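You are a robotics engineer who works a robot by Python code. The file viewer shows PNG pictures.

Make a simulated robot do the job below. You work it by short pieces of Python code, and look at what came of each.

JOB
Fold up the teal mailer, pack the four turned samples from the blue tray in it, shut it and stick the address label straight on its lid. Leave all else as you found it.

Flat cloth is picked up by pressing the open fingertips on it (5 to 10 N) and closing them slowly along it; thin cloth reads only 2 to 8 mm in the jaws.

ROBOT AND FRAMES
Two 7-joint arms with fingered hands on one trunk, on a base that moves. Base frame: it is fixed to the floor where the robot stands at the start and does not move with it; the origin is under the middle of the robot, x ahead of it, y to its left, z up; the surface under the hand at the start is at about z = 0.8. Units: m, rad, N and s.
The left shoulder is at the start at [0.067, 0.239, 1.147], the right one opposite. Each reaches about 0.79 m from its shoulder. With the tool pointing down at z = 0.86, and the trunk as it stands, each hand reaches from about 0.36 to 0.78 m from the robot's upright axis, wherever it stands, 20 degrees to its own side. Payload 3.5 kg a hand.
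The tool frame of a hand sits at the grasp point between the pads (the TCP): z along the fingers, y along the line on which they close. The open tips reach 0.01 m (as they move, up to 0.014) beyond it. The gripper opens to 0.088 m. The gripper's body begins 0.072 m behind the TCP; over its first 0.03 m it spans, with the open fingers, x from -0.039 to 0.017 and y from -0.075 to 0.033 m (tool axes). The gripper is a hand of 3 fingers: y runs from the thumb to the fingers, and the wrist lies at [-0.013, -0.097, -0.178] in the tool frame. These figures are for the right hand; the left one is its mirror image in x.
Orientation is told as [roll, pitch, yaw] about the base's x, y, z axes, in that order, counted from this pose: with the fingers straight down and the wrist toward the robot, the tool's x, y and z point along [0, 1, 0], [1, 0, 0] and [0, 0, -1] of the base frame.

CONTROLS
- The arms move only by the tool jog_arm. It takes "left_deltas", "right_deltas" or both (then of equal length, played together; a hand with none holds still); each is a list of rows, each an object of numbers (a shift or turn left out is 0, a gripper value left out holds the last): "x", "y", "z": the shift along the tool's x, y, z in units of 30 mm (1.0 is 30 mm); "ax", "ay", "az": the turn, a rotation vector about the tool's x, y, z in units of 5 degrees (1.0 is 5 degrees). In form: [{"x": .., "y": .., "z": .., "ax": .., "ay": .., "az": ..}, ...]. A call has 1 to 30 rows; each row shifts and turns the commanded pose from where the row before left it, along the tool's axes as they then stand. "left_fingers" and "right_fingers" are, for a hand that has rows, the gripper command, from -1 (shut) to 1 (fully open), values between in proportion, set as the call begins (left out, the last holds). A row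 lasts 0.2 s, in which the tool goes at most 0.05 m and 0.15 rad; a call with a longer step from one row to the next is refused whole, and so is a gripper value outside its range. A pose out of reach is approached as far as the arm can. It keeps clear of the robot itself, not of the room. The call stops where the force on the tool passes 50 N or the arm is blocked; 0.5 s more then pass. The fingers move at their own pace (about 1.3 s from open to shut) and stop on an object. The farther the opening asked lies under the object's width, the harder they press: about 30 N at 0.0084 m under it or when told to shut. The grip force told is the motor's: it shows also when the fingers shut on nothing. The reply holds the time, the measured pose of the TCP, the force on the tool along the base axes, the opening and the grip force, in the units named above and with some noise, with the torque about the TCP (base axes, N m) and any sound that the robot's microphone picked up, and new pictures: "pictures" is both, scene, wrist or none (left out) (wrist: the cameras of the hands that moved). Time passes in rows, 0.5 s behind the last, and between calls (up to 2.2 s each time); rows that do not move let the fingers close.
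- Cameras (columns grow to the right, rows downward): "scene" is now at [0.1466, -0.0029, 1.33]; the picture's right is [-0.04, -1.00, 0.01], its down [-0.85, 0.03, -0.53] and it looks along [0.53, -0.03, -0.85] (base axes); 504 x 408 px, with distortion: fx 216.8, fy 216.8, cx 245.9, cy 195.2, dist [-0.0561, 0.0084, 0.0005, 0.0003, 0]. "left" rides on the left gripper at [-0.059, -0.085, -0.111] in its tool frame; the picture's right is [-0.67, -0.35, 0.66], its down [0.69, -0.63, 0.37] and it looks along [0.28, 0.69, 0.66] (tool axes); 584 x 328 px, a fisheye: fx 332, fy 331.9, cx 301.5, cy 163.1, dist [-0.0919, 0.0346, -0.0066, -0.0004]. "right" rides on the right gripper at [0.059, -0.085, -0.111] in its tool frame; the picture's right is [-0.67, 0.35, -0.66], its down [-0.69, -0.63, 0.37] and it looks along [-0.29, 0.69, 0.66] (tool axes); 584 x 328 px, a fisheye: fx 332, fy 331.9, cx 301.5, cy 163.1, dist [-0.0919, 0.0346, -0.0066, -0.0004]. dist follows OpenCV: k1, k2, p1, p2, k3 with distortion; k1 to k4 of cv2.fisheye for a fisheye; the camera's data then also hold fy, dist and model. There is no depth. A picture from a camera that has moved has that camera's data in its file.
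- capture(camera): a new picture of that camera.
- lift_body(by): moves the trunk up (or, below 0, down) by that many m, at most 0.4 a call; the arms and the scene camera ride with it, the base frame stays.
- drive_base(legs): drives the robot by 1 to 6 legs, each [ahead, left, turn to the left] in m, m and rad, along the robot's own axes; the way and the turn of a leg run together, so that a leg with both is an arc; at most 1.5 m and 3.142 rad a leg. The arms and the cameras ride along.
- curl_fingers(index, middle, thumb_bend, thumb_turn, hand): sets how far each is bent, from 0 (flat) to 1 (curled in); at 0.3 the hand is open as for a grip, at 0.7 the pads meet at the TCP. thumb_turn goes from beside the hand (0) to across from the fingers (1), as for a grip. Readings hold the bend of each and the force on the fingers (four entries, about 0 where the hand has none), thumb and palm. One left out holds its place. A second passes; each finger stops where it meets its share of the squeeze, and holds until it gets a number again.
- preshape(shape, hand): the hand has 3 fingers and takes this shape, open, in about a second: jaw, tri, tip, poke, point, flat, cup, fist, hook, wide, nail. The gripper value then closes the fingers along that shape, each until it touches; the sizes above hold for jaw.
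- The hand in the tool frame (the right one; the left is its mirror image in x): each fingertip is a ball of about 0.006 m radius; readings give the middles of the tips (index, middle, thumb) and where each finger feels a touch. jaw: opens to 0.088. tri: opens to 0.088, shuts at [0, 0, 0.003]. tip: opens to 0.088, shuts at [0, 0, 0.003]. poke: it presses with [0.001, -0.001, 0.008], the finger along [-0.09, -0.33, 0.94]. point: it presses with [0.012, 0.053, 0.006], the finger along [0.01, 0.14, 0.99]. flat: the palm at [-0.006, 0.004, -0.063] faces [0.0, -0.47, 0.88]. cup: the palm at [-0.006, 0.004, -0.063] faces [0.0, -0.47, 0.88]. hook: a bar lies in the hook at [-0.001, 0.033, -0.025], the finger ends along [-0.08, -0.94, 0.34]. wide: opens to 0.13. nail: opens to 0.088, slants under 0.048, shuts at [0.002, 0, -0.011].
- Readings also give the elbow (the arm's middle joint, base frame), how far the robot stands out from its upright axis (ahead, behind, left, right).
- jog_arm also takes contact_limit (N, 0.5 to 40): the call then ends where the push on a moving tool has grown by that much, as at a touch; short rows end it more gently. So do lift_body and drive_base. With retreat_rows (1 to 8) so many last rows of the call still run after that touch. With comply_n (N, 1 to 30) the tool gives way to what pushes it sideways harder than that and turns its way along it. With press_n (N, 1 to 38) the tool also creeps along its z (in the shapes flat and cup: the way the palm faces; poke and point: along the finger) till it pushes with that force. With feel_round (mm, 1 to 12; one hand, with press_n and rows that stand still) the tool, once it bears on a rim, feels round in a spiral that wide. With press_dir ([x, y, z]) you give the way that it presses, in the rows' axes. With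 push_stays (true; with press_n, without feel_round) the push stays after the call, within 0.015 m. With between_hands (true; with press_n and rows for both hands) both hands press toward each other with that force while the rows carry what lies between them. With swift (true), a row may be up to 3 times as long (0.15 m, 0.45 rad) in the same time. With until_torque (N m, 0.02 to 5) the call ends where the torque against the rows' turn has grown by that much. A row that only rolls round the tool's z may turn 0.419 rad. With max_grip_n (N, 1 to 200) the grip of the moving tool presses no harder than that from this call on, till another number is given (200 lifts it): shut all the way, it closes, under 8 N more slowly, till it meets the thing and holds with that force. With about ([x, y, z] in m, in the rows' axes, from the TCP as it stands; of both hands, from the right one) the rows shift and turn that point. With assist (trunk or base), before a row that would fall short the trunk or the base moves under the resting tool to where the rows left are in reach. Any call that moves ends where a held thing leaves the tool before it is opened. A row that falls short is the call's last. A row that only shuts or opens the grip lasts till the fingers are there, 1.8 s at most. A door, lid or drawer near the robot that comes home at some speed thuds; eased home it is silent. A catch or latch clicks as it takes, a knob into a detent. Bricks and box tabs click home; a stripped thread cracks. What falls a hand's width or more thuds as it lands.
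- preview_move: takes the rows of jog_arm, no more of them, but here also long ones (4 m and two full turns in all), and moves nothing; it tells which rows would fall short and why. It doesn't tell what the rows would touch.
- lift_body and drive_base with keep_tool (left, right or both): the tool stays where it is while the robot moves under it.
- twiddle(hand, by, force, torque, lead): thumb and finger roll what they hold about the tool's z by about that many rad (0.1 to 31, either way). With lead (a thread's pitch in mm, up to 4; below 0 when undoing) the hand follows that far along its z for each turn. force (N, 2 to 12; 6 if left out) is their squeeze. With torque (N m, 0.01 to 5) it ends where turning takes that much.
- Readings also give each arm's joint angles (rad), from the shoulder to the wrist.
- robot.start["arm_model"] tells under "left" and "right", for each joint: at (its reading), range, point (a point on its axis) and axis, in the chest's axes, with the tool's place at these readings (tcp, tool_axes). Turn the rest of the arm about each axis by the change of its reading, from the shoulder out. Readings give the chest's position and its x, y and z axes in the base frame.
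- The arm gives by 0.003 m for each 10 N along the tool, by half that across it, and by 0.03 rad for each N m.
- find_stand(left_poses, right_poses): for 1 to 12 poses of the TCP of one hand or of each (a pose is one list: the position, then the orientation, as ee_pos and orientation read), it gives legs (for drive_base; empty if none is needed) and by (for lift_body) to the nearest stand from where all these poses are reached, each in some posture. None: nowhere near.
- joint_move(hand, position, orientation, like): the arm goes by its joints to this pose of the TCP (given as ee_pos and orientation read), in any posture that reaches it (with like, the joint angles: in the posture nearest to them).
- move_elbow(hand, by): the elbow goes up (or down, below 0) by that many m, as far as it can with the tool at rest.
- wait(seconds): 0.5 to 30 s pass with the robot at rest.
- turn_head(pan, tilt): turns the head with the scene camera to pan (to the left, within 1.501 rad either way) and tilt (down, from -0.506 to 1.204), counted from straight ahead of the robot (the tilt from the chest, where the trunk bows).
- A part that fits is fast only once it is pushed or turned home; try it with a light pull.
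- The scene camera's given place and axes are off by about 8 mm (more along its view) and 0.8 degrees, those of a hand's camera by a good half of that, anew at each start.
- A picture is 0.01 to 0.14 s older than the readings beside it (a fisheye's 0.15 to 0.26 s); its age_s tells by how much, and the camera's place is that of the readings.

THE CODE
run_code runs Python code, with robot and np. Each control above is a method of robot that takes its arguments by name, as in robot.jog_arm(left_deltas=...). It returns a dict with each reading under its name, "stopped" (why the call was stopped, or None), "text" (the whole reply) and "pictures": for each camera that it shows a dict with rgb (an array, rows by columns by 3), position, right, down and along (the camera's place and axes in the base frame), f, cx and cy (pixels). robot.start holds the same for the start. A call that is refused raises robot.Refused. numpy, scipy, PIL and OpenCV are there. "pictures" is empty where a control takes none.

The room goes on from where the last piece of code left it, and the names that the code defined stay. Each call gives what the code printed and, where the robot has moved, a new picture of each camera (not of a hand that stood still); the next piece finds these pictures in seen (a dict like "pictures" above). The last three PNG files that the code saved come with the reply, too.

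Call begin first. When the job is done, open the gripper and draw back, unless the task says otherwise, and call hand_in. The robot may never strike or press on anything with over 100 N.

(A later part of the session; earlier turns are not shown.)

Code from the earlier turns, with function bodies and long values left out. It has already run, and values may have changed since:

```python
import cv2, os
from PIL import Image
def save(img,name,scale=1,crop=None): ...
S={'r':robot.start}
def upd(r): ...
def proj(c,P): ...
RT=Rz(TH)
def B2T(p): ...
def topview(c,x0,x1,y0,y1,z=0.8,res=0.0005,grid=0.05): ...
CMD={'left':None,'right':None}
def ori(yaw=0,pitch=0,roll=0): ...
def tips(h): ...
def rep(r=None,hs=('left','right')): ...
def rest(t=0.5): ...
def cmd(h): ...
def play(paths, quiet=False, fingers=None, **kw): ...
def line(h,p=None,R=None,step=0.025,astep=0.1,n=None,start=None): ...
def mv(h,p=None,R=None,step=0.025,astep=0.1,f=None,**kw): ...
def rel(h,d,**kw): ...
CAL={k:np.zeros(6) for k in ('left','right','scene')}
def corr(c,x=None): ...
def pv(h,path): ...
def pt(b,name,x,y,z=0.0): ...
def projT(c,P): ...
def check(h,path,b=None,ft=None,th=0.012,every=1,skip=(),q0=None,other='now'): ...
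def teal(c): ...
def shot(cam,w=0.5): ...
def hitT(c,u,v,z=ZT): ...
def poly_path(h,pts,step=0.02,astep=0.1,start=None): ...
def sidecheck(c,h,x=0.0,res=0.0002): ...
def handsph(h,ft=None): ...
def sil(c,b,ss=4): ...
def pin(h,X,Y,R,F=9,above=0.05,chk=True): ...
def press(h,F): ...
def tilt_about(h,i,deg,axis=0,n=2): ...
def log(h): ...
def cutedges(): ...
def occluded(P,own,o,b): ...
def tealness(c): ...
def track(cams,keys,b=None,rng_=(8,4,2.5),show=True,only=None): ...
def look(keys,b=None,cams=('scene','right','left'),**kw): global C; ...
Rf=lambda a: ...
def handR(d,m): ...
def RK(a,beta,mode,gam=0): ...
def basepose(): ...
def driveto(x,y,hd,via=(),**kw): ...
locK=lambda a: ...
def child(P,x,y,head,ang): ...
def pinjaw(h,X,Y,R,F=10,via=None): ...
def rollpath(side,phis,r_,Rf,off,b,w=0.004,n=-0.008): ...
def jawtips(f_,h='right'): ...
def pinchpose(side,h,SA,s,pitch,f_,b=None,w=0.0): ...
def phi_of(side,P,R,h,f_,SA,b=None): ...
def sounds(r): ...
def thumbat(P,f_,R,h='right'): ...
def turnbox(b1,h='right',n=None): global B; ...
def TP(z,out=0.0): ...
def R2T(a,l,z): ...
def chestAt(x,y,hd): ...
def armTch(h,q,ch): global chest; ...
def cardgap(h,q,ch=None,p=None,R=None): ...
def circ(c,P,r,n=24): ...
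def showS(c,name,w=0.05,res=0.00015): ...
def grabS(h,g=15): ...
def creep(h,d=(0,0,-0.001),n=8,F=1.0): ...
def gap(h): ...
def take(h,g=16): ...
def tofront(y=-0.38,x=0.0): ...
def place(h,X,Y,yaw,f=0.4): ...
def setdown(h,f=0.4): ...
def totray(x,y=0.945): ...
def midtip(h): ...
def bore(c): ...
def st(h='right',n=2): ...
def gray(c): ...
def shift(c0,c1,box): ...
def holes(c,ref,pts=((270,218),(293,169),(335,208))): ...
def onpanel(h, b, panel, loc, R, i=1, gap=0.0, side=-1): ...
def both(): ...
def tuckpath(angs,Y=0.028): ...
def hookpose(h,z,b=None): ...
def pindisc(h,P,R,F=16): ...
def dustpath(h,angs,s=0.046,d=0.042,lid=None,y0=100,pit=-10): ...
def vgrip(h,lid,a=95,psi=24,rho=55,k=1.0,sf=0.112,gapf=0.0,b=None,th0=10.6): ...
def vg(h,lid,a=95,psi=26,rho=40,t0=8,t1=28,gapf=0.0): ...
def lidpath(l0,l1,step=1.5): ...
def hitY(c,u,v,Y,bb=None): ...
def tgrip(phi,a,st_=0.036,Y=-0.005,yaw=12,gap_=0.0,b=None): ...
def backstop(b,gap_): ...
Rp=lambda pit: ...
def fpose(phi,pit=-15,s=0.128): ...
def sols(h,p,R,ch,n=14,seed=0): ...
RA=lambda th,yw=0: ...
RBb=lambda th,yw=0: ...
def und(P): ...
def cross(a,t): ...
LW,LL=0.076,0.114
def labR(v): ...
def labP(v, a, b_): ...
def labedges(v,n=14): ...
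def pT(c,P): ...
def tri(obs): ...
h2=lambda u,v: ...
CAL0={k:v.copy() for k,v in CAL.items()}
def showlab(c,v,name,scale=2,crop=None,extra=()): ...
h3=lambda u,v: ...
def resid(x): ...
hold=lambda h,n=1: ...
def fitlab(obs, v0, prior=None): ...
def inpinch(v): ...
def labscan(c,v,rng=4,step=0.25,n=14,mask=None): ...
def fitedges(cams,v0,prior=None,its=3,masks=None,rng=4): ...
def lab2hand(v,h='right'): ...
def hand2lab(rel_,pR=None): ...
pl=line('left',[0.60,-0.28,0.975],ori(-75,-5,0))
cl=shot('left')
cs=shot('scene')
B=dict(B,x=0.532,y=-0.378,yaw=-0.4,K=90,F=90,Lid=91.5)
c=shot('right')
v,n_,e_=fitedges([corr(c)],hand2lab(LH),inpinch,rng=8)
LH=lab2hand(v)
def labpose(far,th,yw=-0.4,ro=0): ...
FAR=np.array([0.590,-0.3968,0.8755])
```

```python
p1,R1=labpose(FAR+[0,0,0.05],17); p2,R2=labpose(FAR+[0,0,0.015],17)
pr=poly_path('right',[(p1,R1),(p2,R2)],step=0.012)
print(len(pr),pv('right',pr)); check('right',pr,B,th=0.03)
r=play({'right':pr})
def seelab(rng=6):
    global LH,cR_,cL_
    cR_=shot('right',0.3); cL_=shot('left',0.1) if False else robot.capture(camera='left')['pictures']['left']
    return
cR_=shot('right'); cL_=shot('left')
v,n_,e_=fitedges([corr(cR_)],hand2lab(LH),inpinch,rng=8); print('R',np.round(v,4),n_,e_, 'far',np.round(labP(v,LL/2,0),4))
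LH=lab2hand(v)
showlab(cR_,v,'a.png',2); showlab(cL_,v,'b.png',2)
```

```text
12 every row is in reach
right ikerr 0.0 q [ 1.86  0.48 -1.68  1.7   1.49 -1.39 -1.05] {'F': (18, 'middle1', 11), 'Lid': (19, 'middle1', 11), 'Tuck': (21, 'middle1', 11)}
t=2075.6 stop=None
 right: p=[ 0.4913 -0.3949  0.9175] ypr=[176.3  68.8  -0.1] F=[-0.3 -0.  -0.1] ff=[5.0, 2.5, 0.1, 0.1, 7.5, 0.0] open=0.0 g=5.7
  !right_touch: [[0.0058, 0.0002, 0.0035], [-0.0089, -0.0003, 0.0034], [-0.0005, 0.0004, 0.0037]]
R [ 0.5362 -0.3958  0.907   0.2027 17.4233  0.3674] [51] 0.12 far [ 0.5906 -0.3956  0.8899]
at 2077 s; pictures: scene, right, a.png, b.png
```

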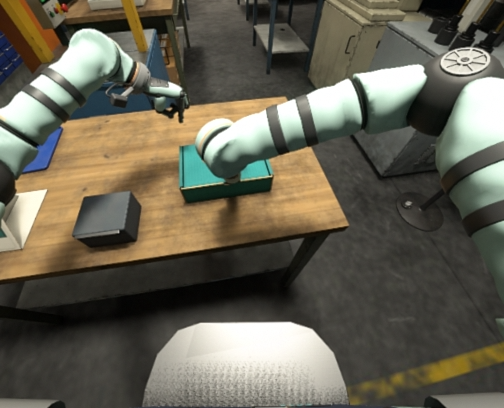

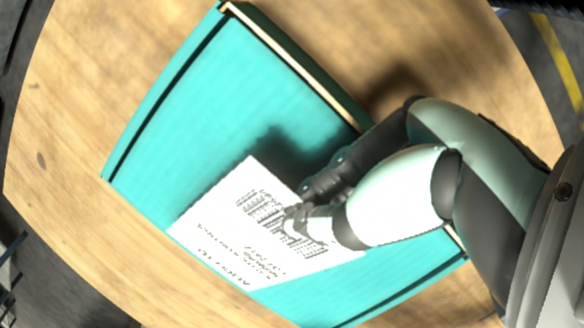

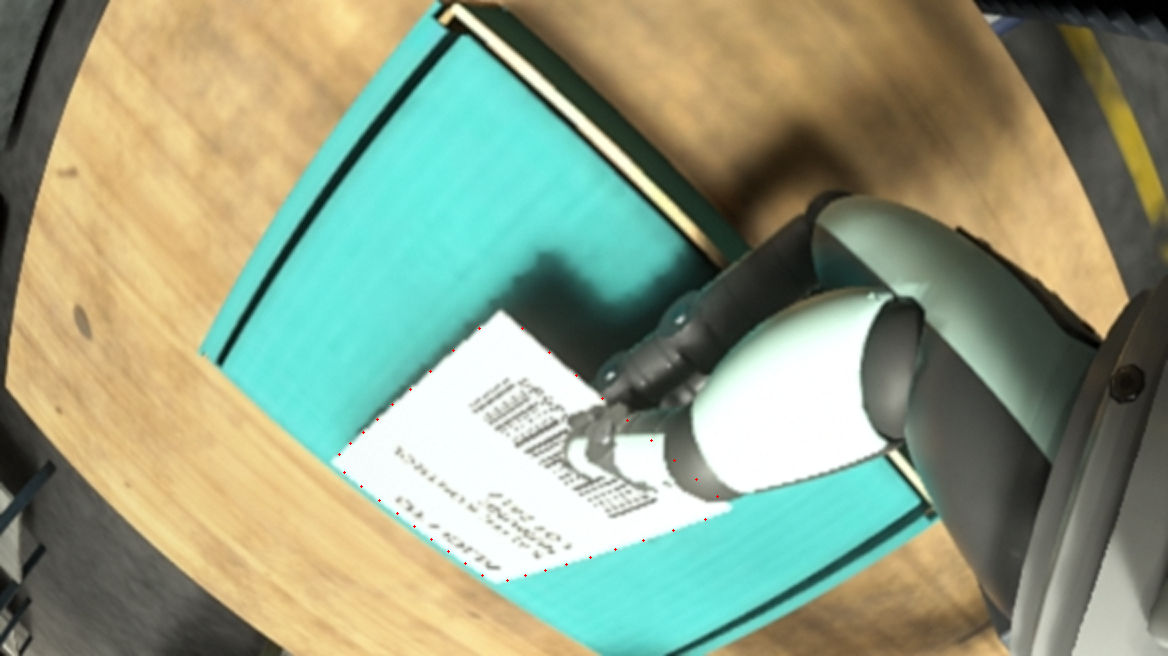

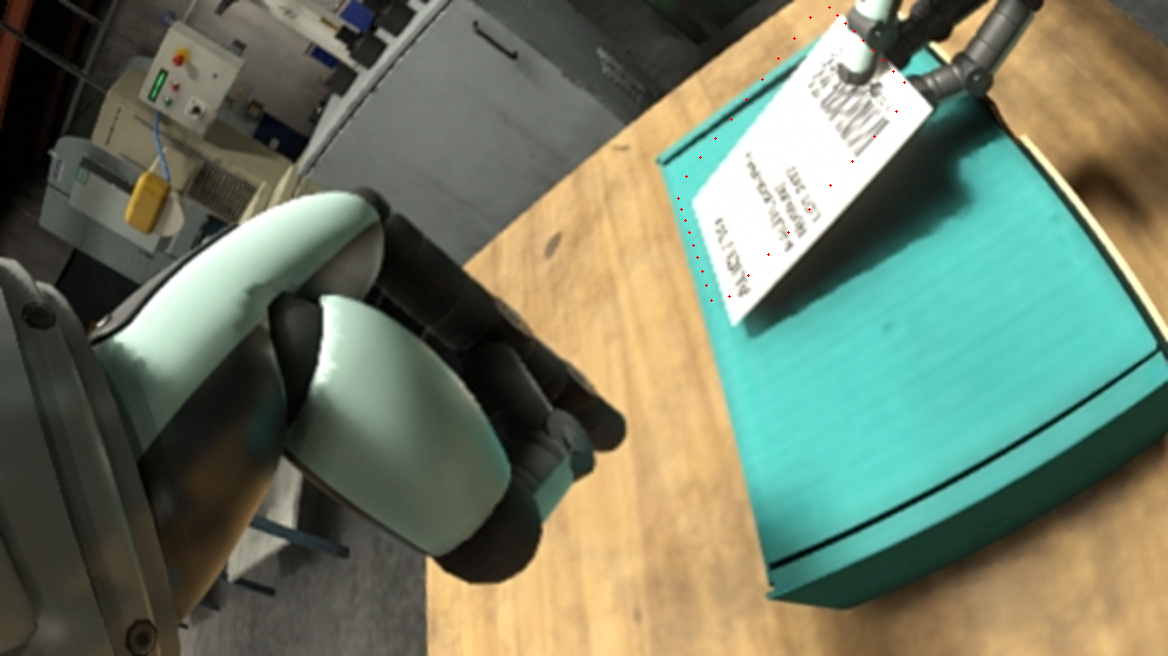

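```python
save(topview(corr(cR_),0.43,0.63,-0.52,-0.24,z=0.875,res=0.00025,grid=0.02),'a.png')
cc_=corr(cL_)
v0,fr_=fitlab([(cc_,'FR',*h2(693,201)),(cc_,'FL',*h2(734,326)),(cc_,'NL',*h2(933,109)),(cc_,'NR',*h2(841,19))],v)
print(np.round(v0,4),np.round(fr_,1))
vL,n_,e_=fitedges([cc_],v0); print('L',np.round(vL,4),n_,e_,'far',np.round(labP(vL,LL/2,0),4))
vR,n_,e_=fitedges([corr(cR_)],v); print('R',np.round(vR,4),n_,e_,'far',np.round(labP(vR,LL/2,0),4))
print(tips('right'))
showlab(cL_,vL,'b.png',3,(300,0,584,328),extra=[tips('right')])
```

```text
[ 0.5336 -0.392   0.8981  0.5995 17.2116  1.0528] [-0.2  1.   0.1 -0.7 -0.1  0.4  0.3 -0.7]
L [ 0.5338 -0.3899  0.9008  0.3914 17.61    0.13  ] [53] 0.2 far [ 0.5881 -0.3895  0.8835]
R [ 0.536  -0.3959  0.9072  0.2099 17.4771  0.2351] [51] 0.1 far [ 0.5903 -0.3957  0.8901]
[[ 0.494  -0.4004  0.9134]
 [ 0.4939 -0.3856  0.9135]
 [ 0.4968 -0.395   0.921 ]]
at 2077 s; pictures: a.png, b.png
```

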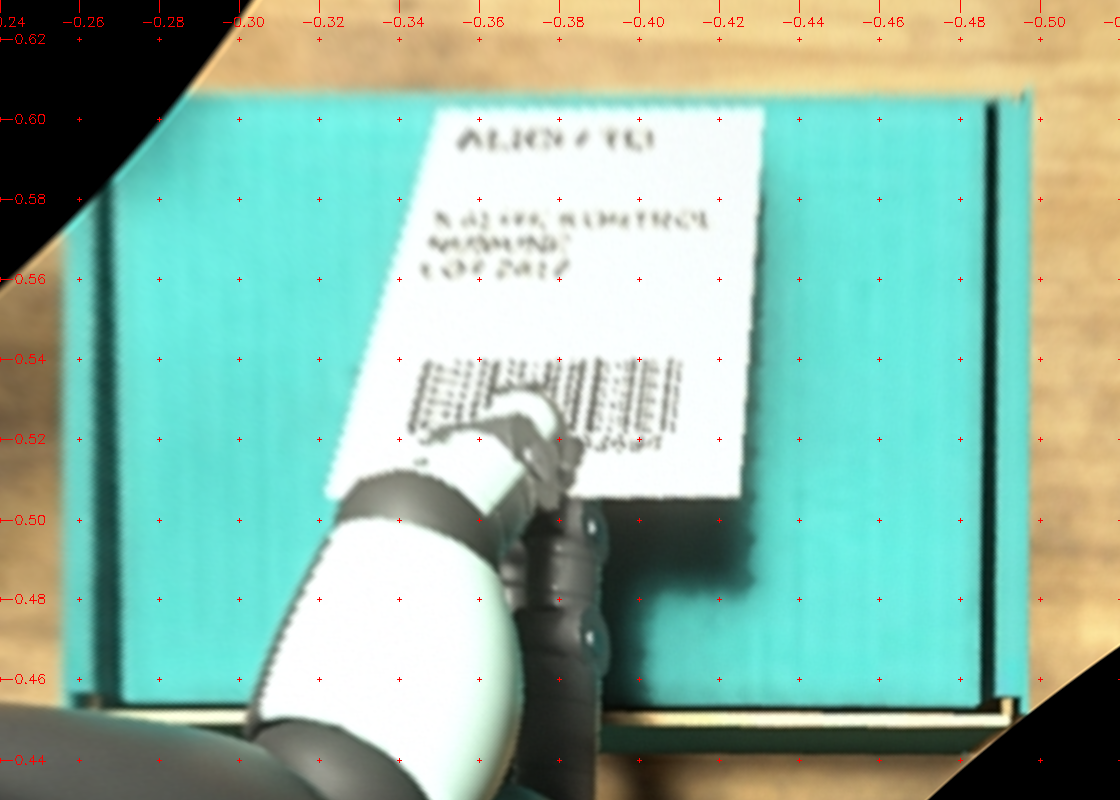

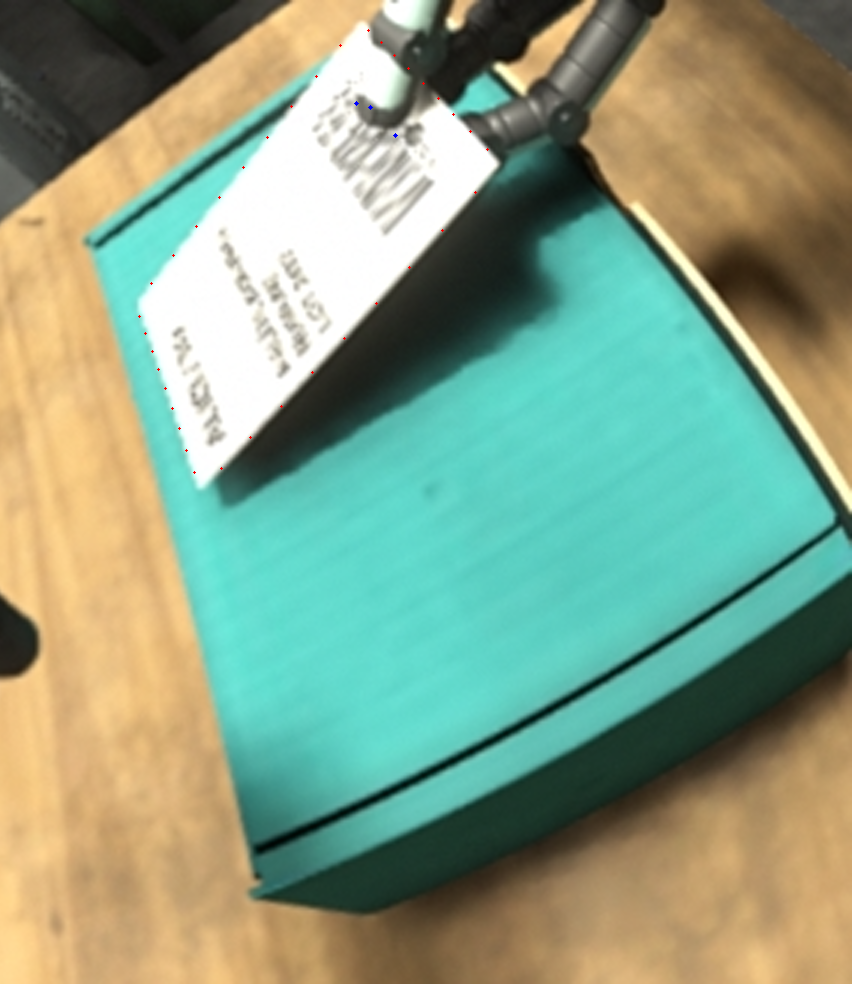

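```python
for c in (cl,cL_):
    k=corr(c); print(np.round(B2T(np.array(k['position'])),4),np.round(RT.T@np.array(k['along']),4),np.round(RT.T@np.array(k['right']),4), c.get('age_s'))
k=corr(cR_); print(np.round(B2T(np.array(k['position'])),4))
print({k:v for k,v in cR_.items() if k!='rgb'})
print({k:v for k,v in cL_.items() if k!='rgb'})
save(topview(corr(cL_),0.43,0.63,-0.52,-0.24,z=0.875,res=0.00025,grid=0.02),'a.png')
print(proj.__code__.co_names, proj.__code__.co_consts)
```

```text
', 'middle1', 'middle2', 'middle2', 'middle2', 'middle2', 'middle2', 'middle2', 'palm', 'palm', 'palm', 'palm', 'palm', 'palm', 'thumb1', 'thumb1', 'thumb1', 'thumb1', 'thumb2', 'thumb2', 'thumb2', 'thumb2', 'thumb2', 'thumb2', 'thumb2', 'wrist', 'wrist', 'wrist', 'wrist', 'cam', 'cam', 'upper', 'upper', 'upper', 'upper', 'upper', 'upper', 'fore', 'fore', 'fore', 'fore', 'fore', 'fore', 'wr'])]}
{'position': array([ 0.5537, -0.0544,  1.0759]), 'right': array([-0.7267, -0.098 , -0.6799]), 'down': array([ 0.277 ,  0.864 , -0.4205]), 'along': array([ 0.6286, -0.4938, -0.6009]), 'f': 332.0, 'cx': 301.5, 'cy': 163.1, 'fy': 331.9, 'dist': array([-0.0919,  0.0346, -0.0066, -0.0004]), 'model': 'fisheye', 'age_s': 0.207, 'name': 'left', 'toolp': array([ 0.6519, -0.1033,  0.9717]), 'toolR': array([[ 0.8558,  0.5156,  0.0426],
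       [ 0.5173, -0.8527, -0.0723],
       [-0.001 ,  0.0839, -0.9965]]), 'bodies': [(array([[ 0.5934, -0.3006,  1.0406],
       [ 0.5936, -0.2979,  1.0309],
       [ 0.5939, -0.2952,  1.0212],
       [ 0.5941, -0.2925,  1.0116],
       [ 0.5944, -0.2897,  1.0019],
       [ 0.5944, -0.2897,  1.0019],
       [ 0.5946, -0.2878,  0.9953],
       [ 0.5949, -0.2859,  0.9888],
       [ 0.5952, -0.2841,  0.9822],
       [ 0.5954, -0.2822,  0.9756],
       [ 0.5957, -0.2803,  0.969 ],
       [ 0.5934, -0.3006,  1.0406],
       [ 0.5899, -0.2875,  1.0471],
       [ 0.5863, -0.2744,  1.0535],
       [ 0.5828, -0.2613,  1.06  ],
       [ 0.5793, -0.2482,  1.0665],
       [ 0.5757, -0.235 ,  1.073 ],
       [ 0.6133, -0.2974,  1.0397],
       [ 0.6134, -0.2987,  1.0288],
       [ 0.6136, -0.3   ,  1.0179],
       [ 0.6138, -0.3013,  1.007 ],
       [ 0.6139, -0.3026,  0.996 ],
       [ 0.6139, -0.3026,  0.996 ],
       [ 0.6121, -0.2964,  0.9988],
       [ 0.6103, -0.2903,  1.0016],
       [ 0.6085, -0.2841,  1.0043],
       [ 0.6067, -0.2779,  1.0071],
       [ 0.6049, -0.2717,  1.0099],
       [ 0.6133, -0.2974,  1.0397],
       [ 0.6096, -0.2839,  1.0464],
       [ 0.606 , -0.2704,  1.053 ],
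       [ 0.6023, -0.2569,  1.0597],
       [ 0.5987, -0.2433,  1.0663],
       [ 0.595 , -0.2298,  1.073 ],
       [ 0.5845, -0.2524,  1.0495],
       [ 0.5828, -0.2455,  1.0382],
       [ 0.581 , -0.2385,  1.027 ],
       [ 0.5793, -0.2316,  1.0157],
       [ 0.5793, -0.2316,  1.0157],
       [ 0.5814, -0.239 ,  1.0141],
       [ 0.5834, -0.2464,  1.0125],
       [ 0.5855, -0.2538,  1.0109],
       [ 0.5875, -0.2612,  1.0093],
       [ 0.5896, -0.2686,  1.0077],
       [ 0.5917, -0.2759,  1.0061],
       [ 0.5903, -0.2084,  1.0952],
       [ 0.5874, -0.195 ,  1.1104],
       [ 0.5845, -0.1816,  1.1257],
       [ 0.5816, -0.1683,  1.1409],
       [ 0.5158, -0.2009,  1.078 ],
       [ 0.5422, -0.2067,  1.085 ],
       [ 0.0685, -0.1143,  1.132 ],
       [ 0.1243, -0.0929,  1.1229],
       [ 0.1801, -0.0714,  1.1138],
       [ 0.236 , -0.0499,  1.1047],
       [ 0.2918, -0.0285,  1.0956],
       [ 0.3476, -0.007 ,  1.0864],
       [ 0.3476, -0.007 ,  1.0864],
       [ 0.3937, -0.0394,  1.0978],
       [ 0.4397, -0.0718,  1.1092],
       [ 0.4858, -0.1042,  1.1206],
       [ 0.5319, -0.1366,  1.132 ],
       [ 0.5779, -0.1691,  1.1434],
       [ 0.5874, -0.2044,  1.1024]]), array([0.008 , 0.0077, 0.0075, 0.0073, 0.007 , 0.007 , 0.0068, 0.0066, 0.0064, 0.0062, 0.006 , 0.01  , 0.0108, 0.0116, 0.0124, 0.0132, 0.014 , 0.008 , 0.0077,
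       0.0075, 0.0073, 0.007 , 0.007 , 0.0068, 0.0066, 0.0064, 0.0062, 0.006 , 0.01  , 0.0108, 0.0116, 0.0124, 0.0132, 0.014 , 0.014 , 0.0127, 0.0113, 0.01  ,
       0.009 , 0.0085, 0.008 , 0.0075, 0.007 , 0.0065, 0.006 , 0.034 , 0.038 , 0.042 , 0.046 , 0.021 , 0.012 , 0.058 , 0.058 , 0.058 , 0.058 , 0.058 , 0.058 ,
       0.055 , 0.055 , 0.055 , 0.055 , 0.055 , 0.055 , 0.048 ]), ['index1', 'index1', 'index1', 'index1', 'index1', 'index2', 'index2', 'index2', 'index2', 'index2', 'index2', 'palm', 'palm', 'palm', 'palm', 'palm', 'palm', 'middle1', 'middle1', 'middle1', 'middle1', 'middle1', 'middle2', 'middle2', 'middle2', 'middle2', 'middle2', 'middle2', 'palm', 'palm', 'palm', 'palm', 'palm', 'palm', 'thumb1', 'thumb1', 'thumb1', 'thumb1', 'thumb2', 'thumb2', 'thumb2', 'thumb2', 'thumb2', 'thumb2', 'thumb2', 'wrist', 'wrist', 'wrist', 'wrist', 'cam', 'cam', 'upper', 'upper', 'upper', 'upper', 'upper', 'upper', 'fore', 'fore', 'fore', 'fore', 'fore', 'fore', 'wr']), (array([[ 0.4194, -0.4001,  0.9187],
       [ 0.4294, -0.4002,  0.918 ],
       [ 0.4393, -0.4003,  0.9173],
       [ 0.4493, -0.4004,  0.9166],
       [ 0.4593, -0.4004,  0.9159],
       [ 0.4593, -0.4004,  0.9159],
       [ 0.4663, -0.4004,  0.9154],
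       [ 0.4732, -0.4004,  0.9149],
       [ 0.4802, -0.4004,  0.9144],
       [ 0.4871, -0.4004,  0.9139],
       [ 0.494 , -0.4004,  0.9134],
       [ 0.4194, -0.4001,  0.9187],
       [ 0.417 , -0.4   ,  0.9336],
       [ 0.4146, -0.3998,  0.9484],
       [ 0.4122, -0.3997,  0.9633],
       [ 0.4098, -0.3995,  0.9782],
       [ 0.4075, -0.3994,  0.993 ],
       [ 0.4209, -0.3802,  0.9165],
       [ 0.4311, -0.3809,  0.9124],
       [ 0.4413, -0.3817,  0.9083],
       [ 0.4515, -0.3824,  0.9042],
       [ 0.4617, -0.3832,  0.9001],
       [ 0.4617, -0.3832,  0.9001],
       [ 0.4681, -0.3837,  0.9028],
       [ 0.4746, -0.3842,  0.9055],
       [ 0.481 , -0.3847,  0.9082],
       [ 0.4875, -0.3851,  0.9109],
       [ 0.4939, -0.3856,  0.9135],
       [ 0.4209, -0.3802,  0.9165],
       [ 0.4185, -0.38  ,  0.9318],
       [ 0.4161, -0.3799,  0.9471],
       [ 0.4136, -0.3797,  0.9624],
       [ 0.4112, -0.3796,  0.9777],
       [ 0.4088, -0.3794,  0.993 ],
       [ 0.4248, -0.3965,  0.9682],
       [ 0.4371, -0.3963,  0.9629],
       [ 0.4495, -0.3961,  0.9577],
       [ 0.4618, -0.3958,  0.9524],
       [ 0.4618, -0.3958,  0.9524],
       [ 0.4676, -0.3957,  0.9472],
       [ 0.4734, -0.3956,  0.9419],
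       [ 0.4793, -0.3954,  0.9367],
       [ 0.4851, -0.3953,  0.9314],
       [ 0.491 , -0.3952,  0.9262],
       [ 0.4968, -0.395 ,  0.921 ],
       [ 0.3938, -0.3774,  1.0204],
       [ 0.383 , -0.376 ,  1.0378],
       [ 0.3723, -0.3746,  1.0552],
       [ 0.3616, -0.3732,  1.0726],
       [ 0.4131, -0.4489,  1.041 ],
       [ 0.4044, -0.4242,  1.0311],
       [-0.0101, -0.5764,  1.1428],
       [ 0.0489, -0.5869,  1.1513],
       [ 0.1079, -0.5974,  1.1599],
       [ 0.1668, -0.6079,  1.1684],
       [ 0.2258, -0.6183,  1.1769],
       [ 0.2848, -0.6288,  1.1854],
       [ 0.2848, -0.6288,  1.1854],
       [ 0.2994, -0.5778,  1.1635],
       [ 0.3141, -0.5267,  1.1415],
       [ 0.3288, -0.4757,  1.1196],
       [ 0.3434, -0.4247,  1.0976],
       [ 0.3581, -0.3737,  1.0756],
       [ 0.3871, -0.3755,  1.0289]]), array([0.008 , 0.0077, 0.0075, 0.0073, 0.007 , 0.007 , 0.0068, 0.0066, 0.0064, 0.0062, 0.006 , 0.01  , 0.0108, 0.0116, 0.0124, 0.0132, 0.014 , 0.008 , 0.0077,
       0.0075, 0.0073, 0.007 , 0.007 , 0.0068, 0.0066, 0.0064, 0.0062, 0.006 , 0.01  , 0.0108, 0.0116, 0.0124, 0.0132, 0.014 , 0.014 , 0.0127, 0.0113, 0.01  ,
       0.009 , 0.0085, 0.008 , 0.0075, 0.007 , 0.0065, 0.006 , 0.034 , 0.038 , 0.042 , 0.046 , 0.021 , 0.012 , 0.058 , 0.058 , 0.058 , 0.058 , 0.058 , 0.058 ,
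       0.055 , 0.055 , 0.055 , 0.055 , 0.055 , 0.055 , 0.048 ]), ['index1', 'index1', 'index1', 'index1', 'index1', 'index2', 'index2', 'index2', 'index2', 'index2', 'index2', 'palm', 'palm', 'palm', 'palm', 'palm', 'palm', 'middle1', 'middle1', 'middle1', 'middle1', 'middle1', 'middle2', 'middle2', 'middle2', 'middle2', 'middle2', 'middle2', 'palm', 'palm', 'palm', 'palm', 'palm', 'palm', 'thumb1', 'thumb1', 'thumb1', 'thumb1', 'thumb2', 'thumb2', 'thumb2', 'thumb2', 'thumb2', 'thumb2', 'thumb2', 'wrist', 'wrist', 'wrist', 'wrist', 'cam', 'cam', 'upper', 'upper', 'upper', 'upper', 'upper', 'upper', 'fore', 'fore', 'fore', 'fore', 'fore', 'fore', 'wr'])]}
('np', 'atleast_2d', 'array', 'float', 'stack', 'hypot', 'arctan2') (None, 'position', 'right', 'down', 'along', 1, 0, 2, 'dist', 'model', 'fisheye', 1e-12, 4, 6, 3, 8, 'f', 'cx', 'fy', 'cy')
at 2077 s; pictures: a.png
```

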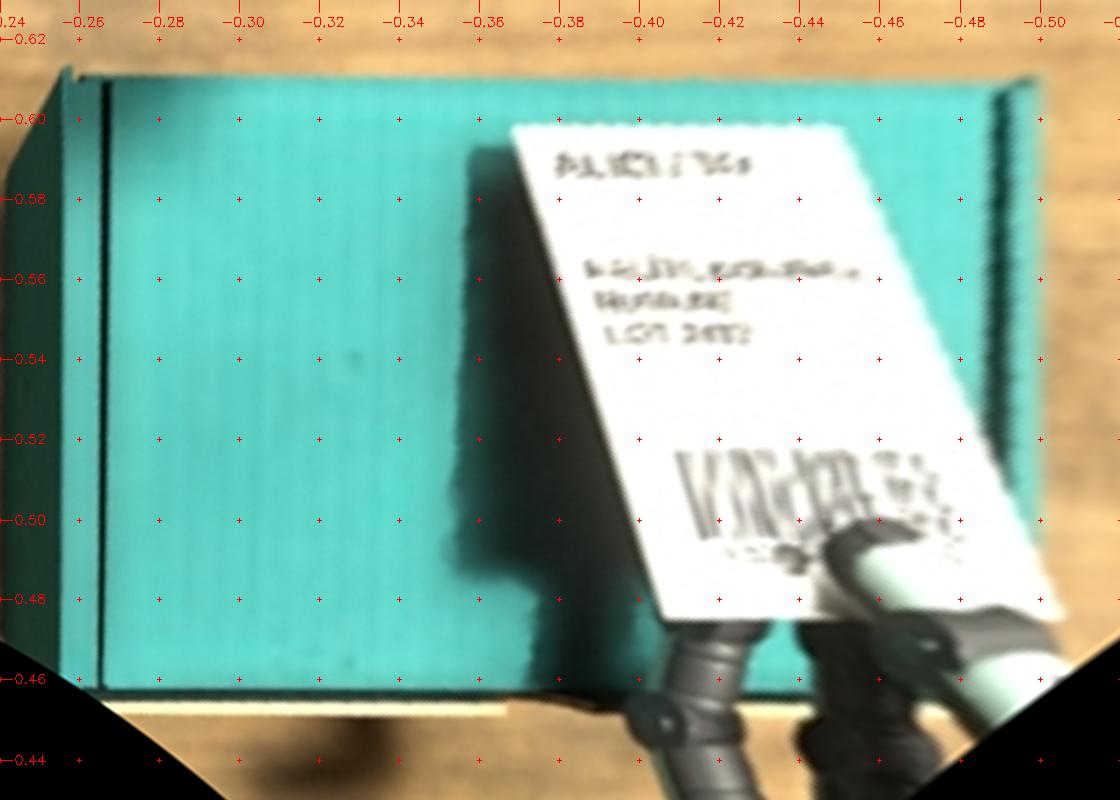

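```python
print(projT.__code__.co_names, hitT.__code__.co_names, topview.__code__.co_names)
CAL['right']=CAL0['right'].copy()
def showlab(c,v,name,scale=2,crop=None,extra=()):
    im=cv2.resize(c['rgb'],None,fx=scale,fy=scale,interpolation=cv2.INTER_CUBIC)
    if v is not None:
        E=labedges(v,9); 
        for u,w in np.array(projT(c,labP(v,E[:,0],E[:,1]))): cv2.circle(im,(int((u+.5)*scale),int((w+.5)*scale)),1,(255,0,0),-1)
    for P in extra:
        for u,w in np.array(projT(c,np.atleast_2d(P))): cv2.circle(im,(int((u+.5)*scale),int((w+.5)*scale)),2,(0,0,255),-1)
    if crop: im=im[crop[1]*scale:crop[3]*scale,crop[0]*scale:crop[2]*scale]
    Image.fromarray(im).save(name)
v0,fr_=fitlab([(cL_,'FR',*h2(693,201)),(cL_,'FL',*h2(734,326)),(cL_,'NL',*h2(933,109)),(cL_,'NR',*h2(841,19))],v)
vL,n_,e_=fitedges([cL_],v0); print('L',np.round(vL,4),n_,e_,'far',np.round(labP(vL,LL/2,0),4))
vR,n_,e_=fitedges([cR_],v,rng=7); print('R',np.round(vR,4),n_,e_,'far',np.round(labP(vR,LL/2,0),4))
print(np.array(projT(cL_,tips('left')))[0])
save(topview(corr(cR_),0.43,0.63,-0.52,-0.24,z=0.875,res=0.00025,grid=0.02),'a.png')
showlab(cR_,vR,'b.png',2,extra=[tips('right')])
```

```text
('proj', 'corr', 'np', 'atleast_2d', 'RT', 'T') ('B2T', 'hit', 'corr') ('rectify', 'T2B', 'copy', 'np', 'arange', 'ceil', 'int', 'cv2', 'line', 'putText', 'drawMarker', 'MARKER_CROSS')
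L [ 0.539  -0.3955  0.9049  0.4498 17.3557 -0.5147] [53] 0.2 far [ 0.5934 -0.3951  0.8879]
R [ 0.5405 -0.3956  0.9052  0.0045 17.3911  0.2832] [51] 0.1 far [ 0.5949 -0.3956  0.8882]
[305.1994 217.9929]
at 2077 s; pictures: a.png, b.png
```

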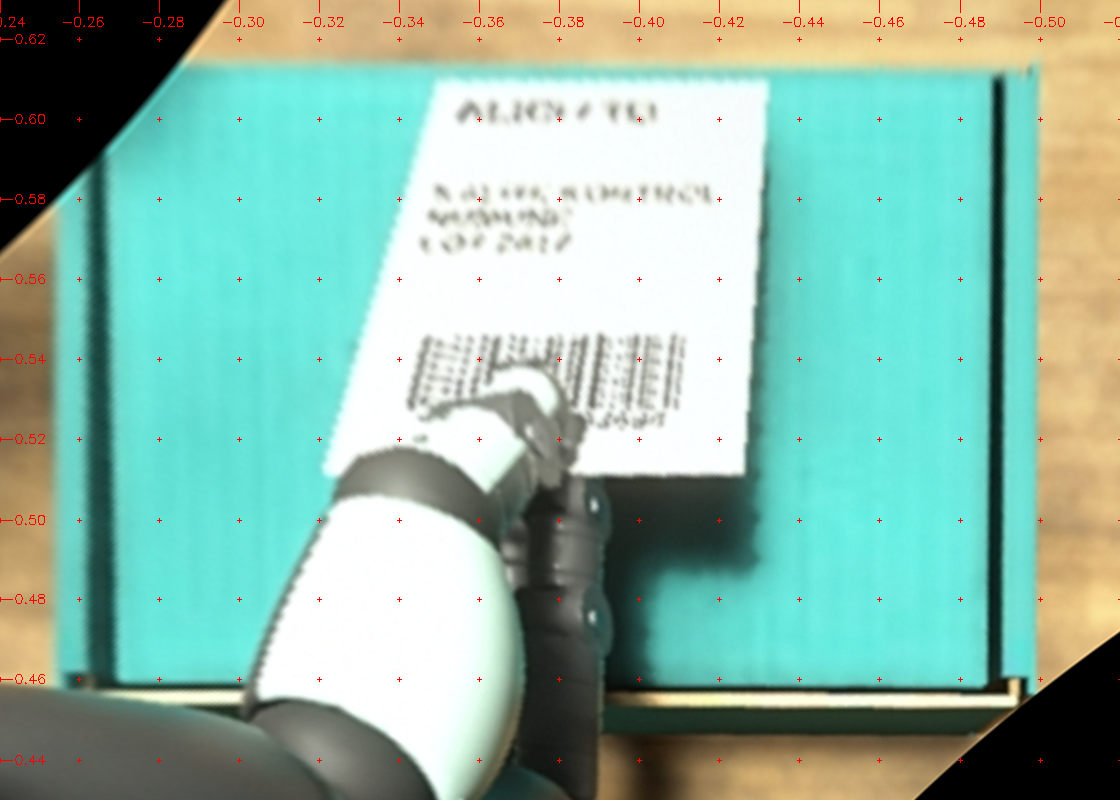

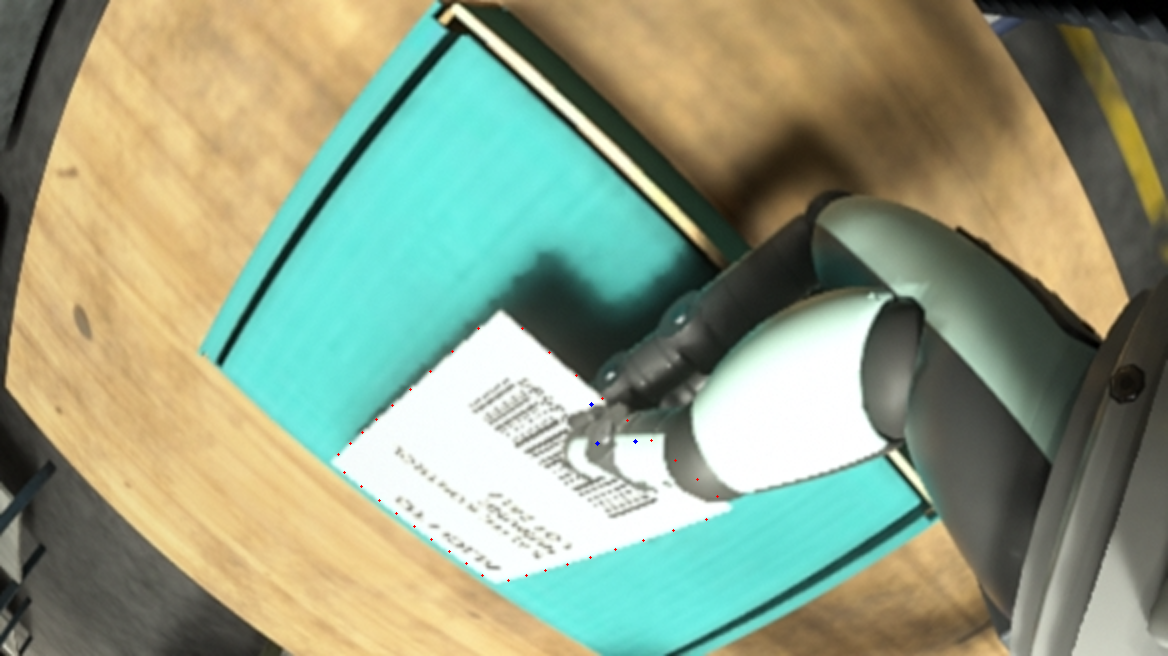

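```python
def meas(show=False):
    global LH,cR_,cL_,vR,vL
    cR_=shot('right',0.5); cL_=robot.capture(camera='left')['pictures']['left'] if False else shot('left',0.5)
    vR,n1,e1=fitedges([cR_],hand2lab(LH),rng=5)
    vL,n2,e2=fitedges([cL_],vR,rng=5)
    LH=lab2hand(vR)
    Rl=LH[1]; 
    print('R far',np.round(labP(vR,LL/2,0),4),np.round(vR[3:],1),n1,e1,'| L far',np.round(labP(vL,LL/2,0),4),np.round(vL[3:],1),n2,e2,'| in hand pitch',round(np.degrees(np.arcsin(Rl[1,0])),1),'ff',S['r']['right_finger forces'])
    if show: showlab(cR_,vR,'a.png',2); showlab(cL_,vL,'b.png',3,(300,0,584,328))
LH=lab2hand(vR)
def shiftlab(far,ypr,**kw):
    # move the hand by the rigid motion that takes the measured label to the wanted pose
    vm=(vR+vL)/2; Rd=labR([0,0,0,*ypr])@labR(vm).T; f0_=labP(vm,LL/2,0)
    p,R=cmd('right'); return mv('right',np.array(far)+Rd@(p-f0_),Rd@R,**kw)
r=shiftlab([0.590,-0.3958,0.882],[-0.4,17.4,0],step=0.004,quiet=True); meas()
for i in range(2):
    r=rel('right',[0,0,-0.0025],quiet=True); meas(True)
print(gap('right'))
```

```text
R far [ 0.5896 -0.3947  0.8833] [-0.6 17.3  0.3] [51] 0.09 | L far [ 0.5887 -0.3948  0.8829] [-0.1 17.5 -0.5] [53] 0.17 | in hand pitch -4.0 ff [6.2, 2.4, 0.0, 0.1, 8.4, 0.1]
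R far [ 0.5894 -0.397   0.8854] [-0.7 15.6  1.9] [51] 0.09 | L far [ 0.5896 -0.3956  0.8825] [-0.  15.6  1.3] [53] 0.2 | in hand pitch -5.6 ff [4.2, 2.9, 0.0, 0.0, 7.2, 0.0]
R far [ 0.5906 -0.3981  0.8806] [-0.7 15.5  1.9] [51] 0.1 | L far [ 0.5896 -0.3963  0.8803] [ 0.  15.6  1.2] [53] 0.2 | in hand pitch -5.7 ff [4.3, 2.9, 0.0, 0.1, 7.2, 0.0]
{'F': (8, 'middle1'), 'Lid': (10, 'middle1'), 'Tuck': (11, 'middle1')}
at 2081 s; pictures: scene, right, a.png, b.png
```

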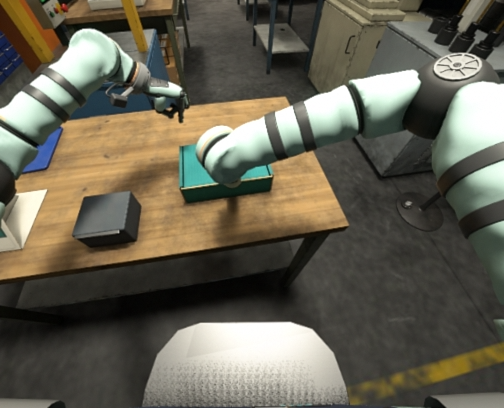

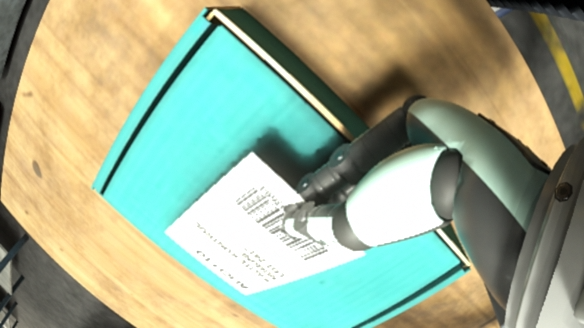

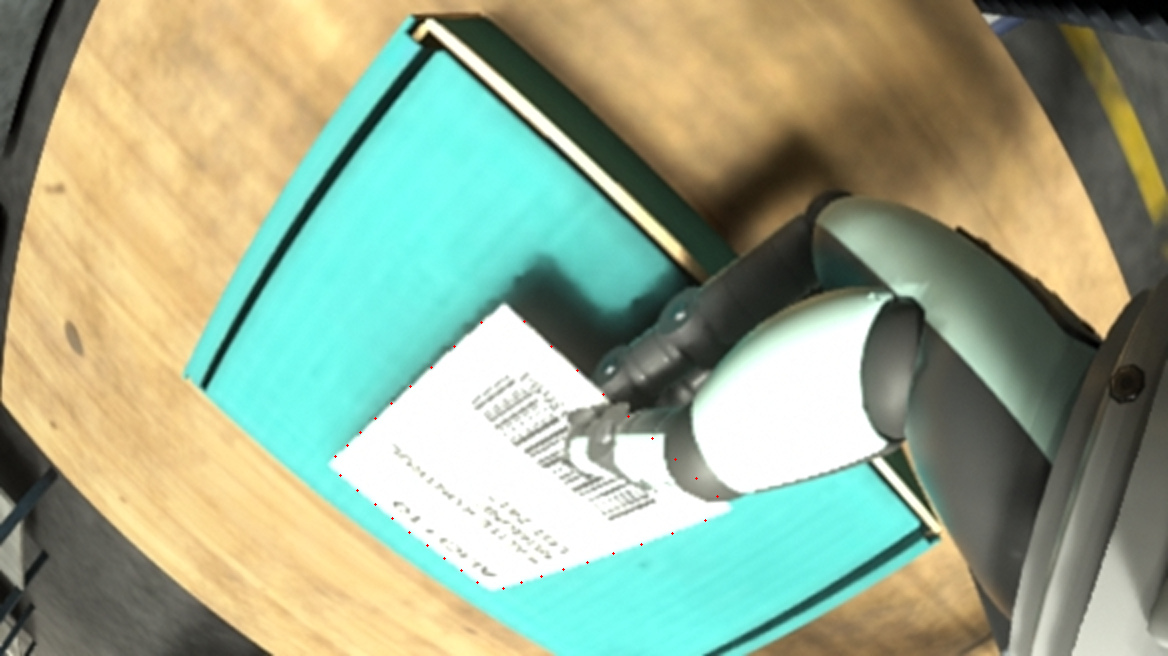

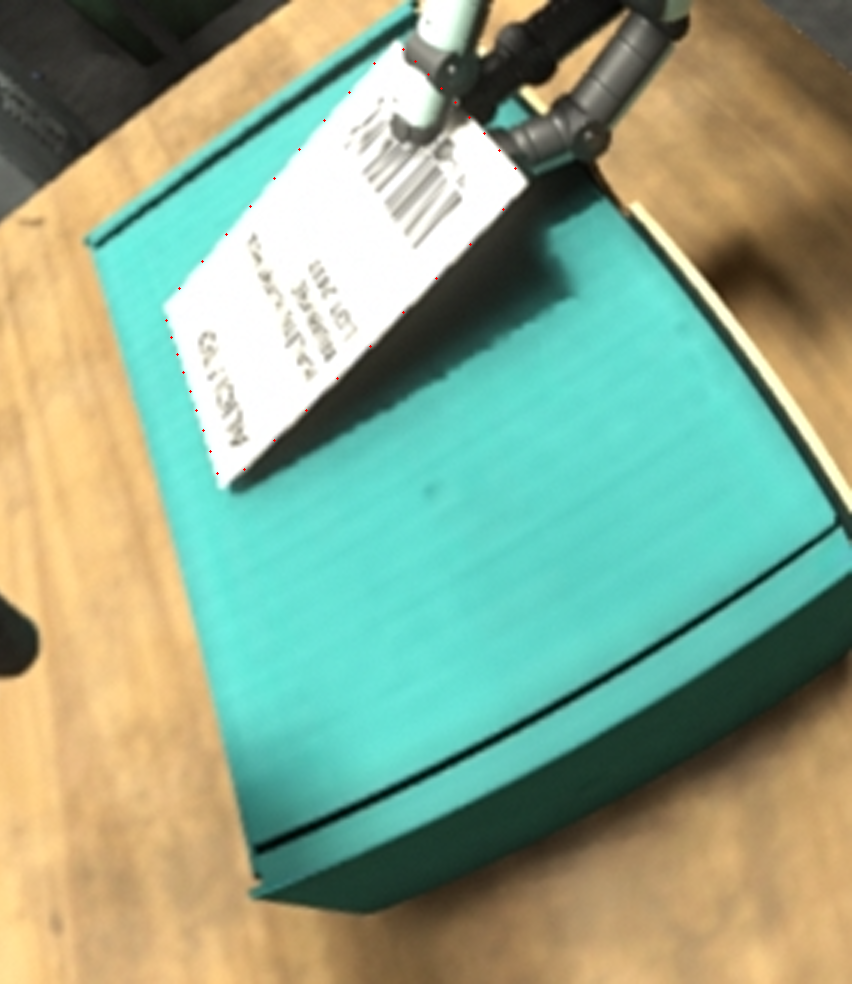

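```python
r=shiftlab([0.590,-0.3960,0.878],[-0.4,15.6,0],step=0.004,quiet=True); meas()
for i in range(2):
    r=rel('right',[0,0,-0.002],quiet=True); meas(True)
print(gap('right')); rep(hs=('right',))
```

```text
R far [ 0.5901 -0.3952  0.8785] [-1.  15.7  0.9] [51] 0.1 | L far [ 0.5888 -0.3949  0.8772] [-0.5 15.9  0.3] [53] 0.2 | in hand pitch -5.6 ff [4.3, 2.9, 0.0, 0.1, 7.2, 0.0]
R far [ 0.59   -0.3956  0.8777] [-1.1 14.4  0.8] [51] 0.1 | L far [ 0.5896 -0.395   0.877 ] [-0.6 14.8  0. ] [53] 0.14 | in hand pitch -6.9 ff [4.4, 2.9, 0.1, 0.1, 7.3, 0.1]
R far [ 0.592  -0.3958  0.8771] [-1.3 13.3  1.1] [51] 0.1 | L far [ 0.5893 -0.3951  0.8772] [-0.8 13.6  0.4] [53] 0.21 | in hand pitch -8.0 ff [4.7, 2.7, 0.0, 0.0, 7.5, 0.0]
{'base': (73, 'middle1'), 'F': (0, 'middle1'), 'Lid': (2, 'middle1'), 'Tuck': (3, 'middle1')}
t=2086.3 stop=None
 right: p=[ 0.4863 -0.3913  0.9014] ypr=[178.6  68.7   2.9] F=[-0.4 -0.2  0.1] ff=[4.7, 2.7, 0.0, 0.0, 7.5, 0.0] open=0.0 g=5.9
  !right_touch: [[0.0055, 0.0003, 0.0037], [-0.0091, 0.0003, 0.0032], [0.0018, 0.0005, 0.0034]]
at 2086 s; pictures: scene, right, a.png, b.png
```

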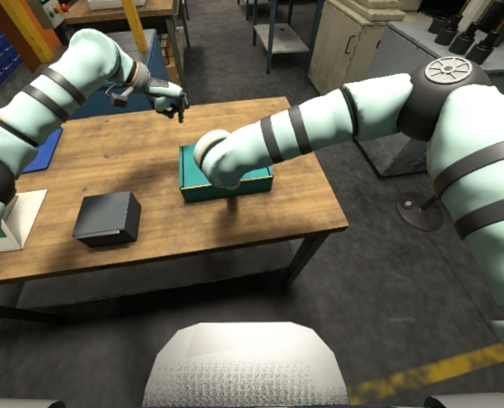

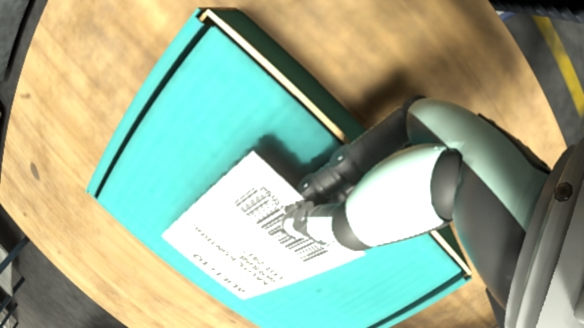

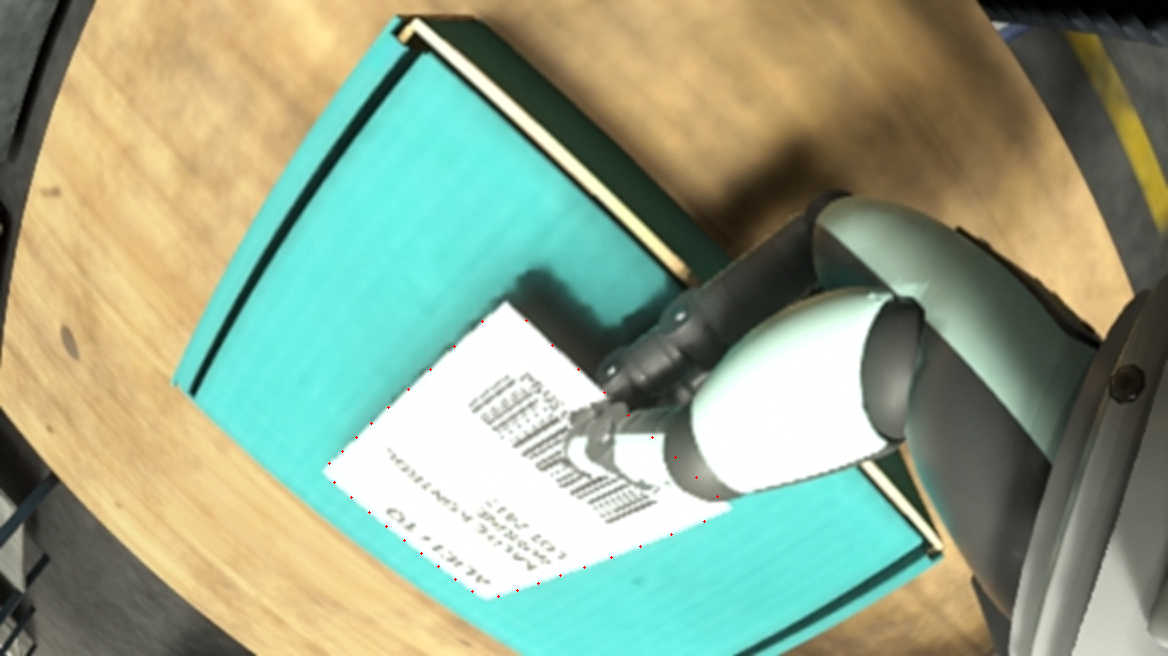

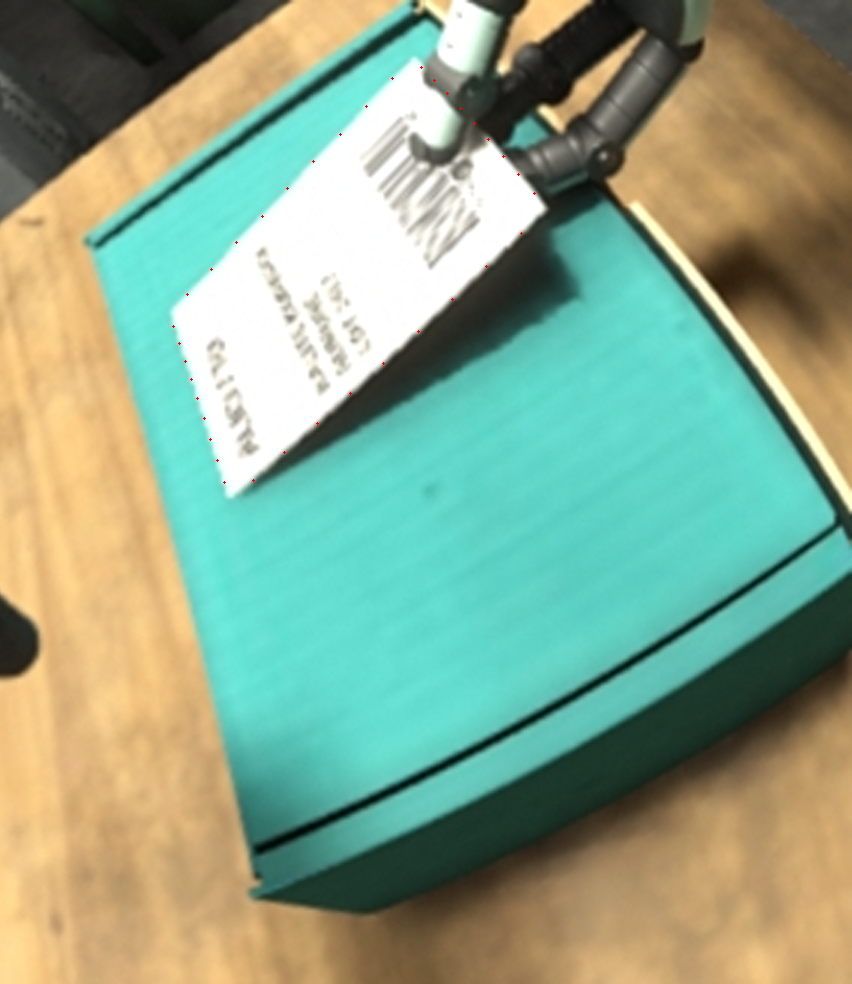

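```python
RLp=ori(-75,-5,0)
to=np.array(S['r']['left_fingertips'][0]); print(to, S['r']['right_bend'])
PIN=np.array([0.581,-0.3952,0.879])
pl=poly_path('left',[(PIN+[0,0,0.06]-RLp@to,RLp),(PIN+[0,0,0.014]-RLp@to,RLp)],step=0.012)
print(len(pl),pv('left',pl)); check('left',pl,B,th=0.03)
```

```text
[-0.0024  0.      0.0027] [0.67, 0.7, 0.7, 1.0]
15 every row is in reach
left ikerr 0.0 q [ 1.31  0.58 -0.87  1.11  1.85 -1.19 -0.21] {'Lid': (10, 'index2', 14), 'K': (27, 'index2', 14)}
at 2086 s; pictures: scene
```

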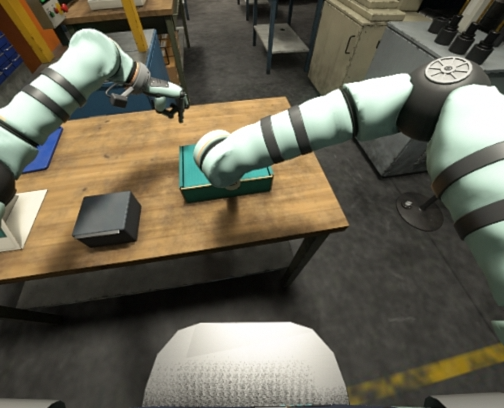

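```python
r=play({'left':pl})
print(tips('left')[0])
meas()
showlab(cR_,vR,'a.png',2,extra=[tips('left')[0]]); showlab(cL_,vL,'b.png',2,extra=[tips('left')[0]])
```

```text
t=2089.8 stop=None
 left: p=[ 0.5814 -0.3957  0.8942] ypr=[-74.9  -4.8  -0.1] F=[0.2 0.1 0.3] ff=[0.1, 0.0, 0.0, 0.0, 0.0, 0.0] open=0.0 g=0.1
  !right_touch: [[0.0048, 0.0002, 0.0042], [-0.009, -0.0004, 0.0037], [0.0007, -0.0002, 0.0025]]
[ 0.5791 -0.3965  0.8915]
R far [ 0.5921 -0.3959  0.8769] [-1.2 13.3  1. ] [51] 0.1 | L far [ 0.5897 -0.3956  0.8774] [-1.1 14.   0.9] [46] 0.08 | in hand pitch -8.0 ff [4.7, 2.7, 0.0, 0.0, 7.6, 0.0]
at 2091 s; pictures: scene, left, a.png, b.png
```

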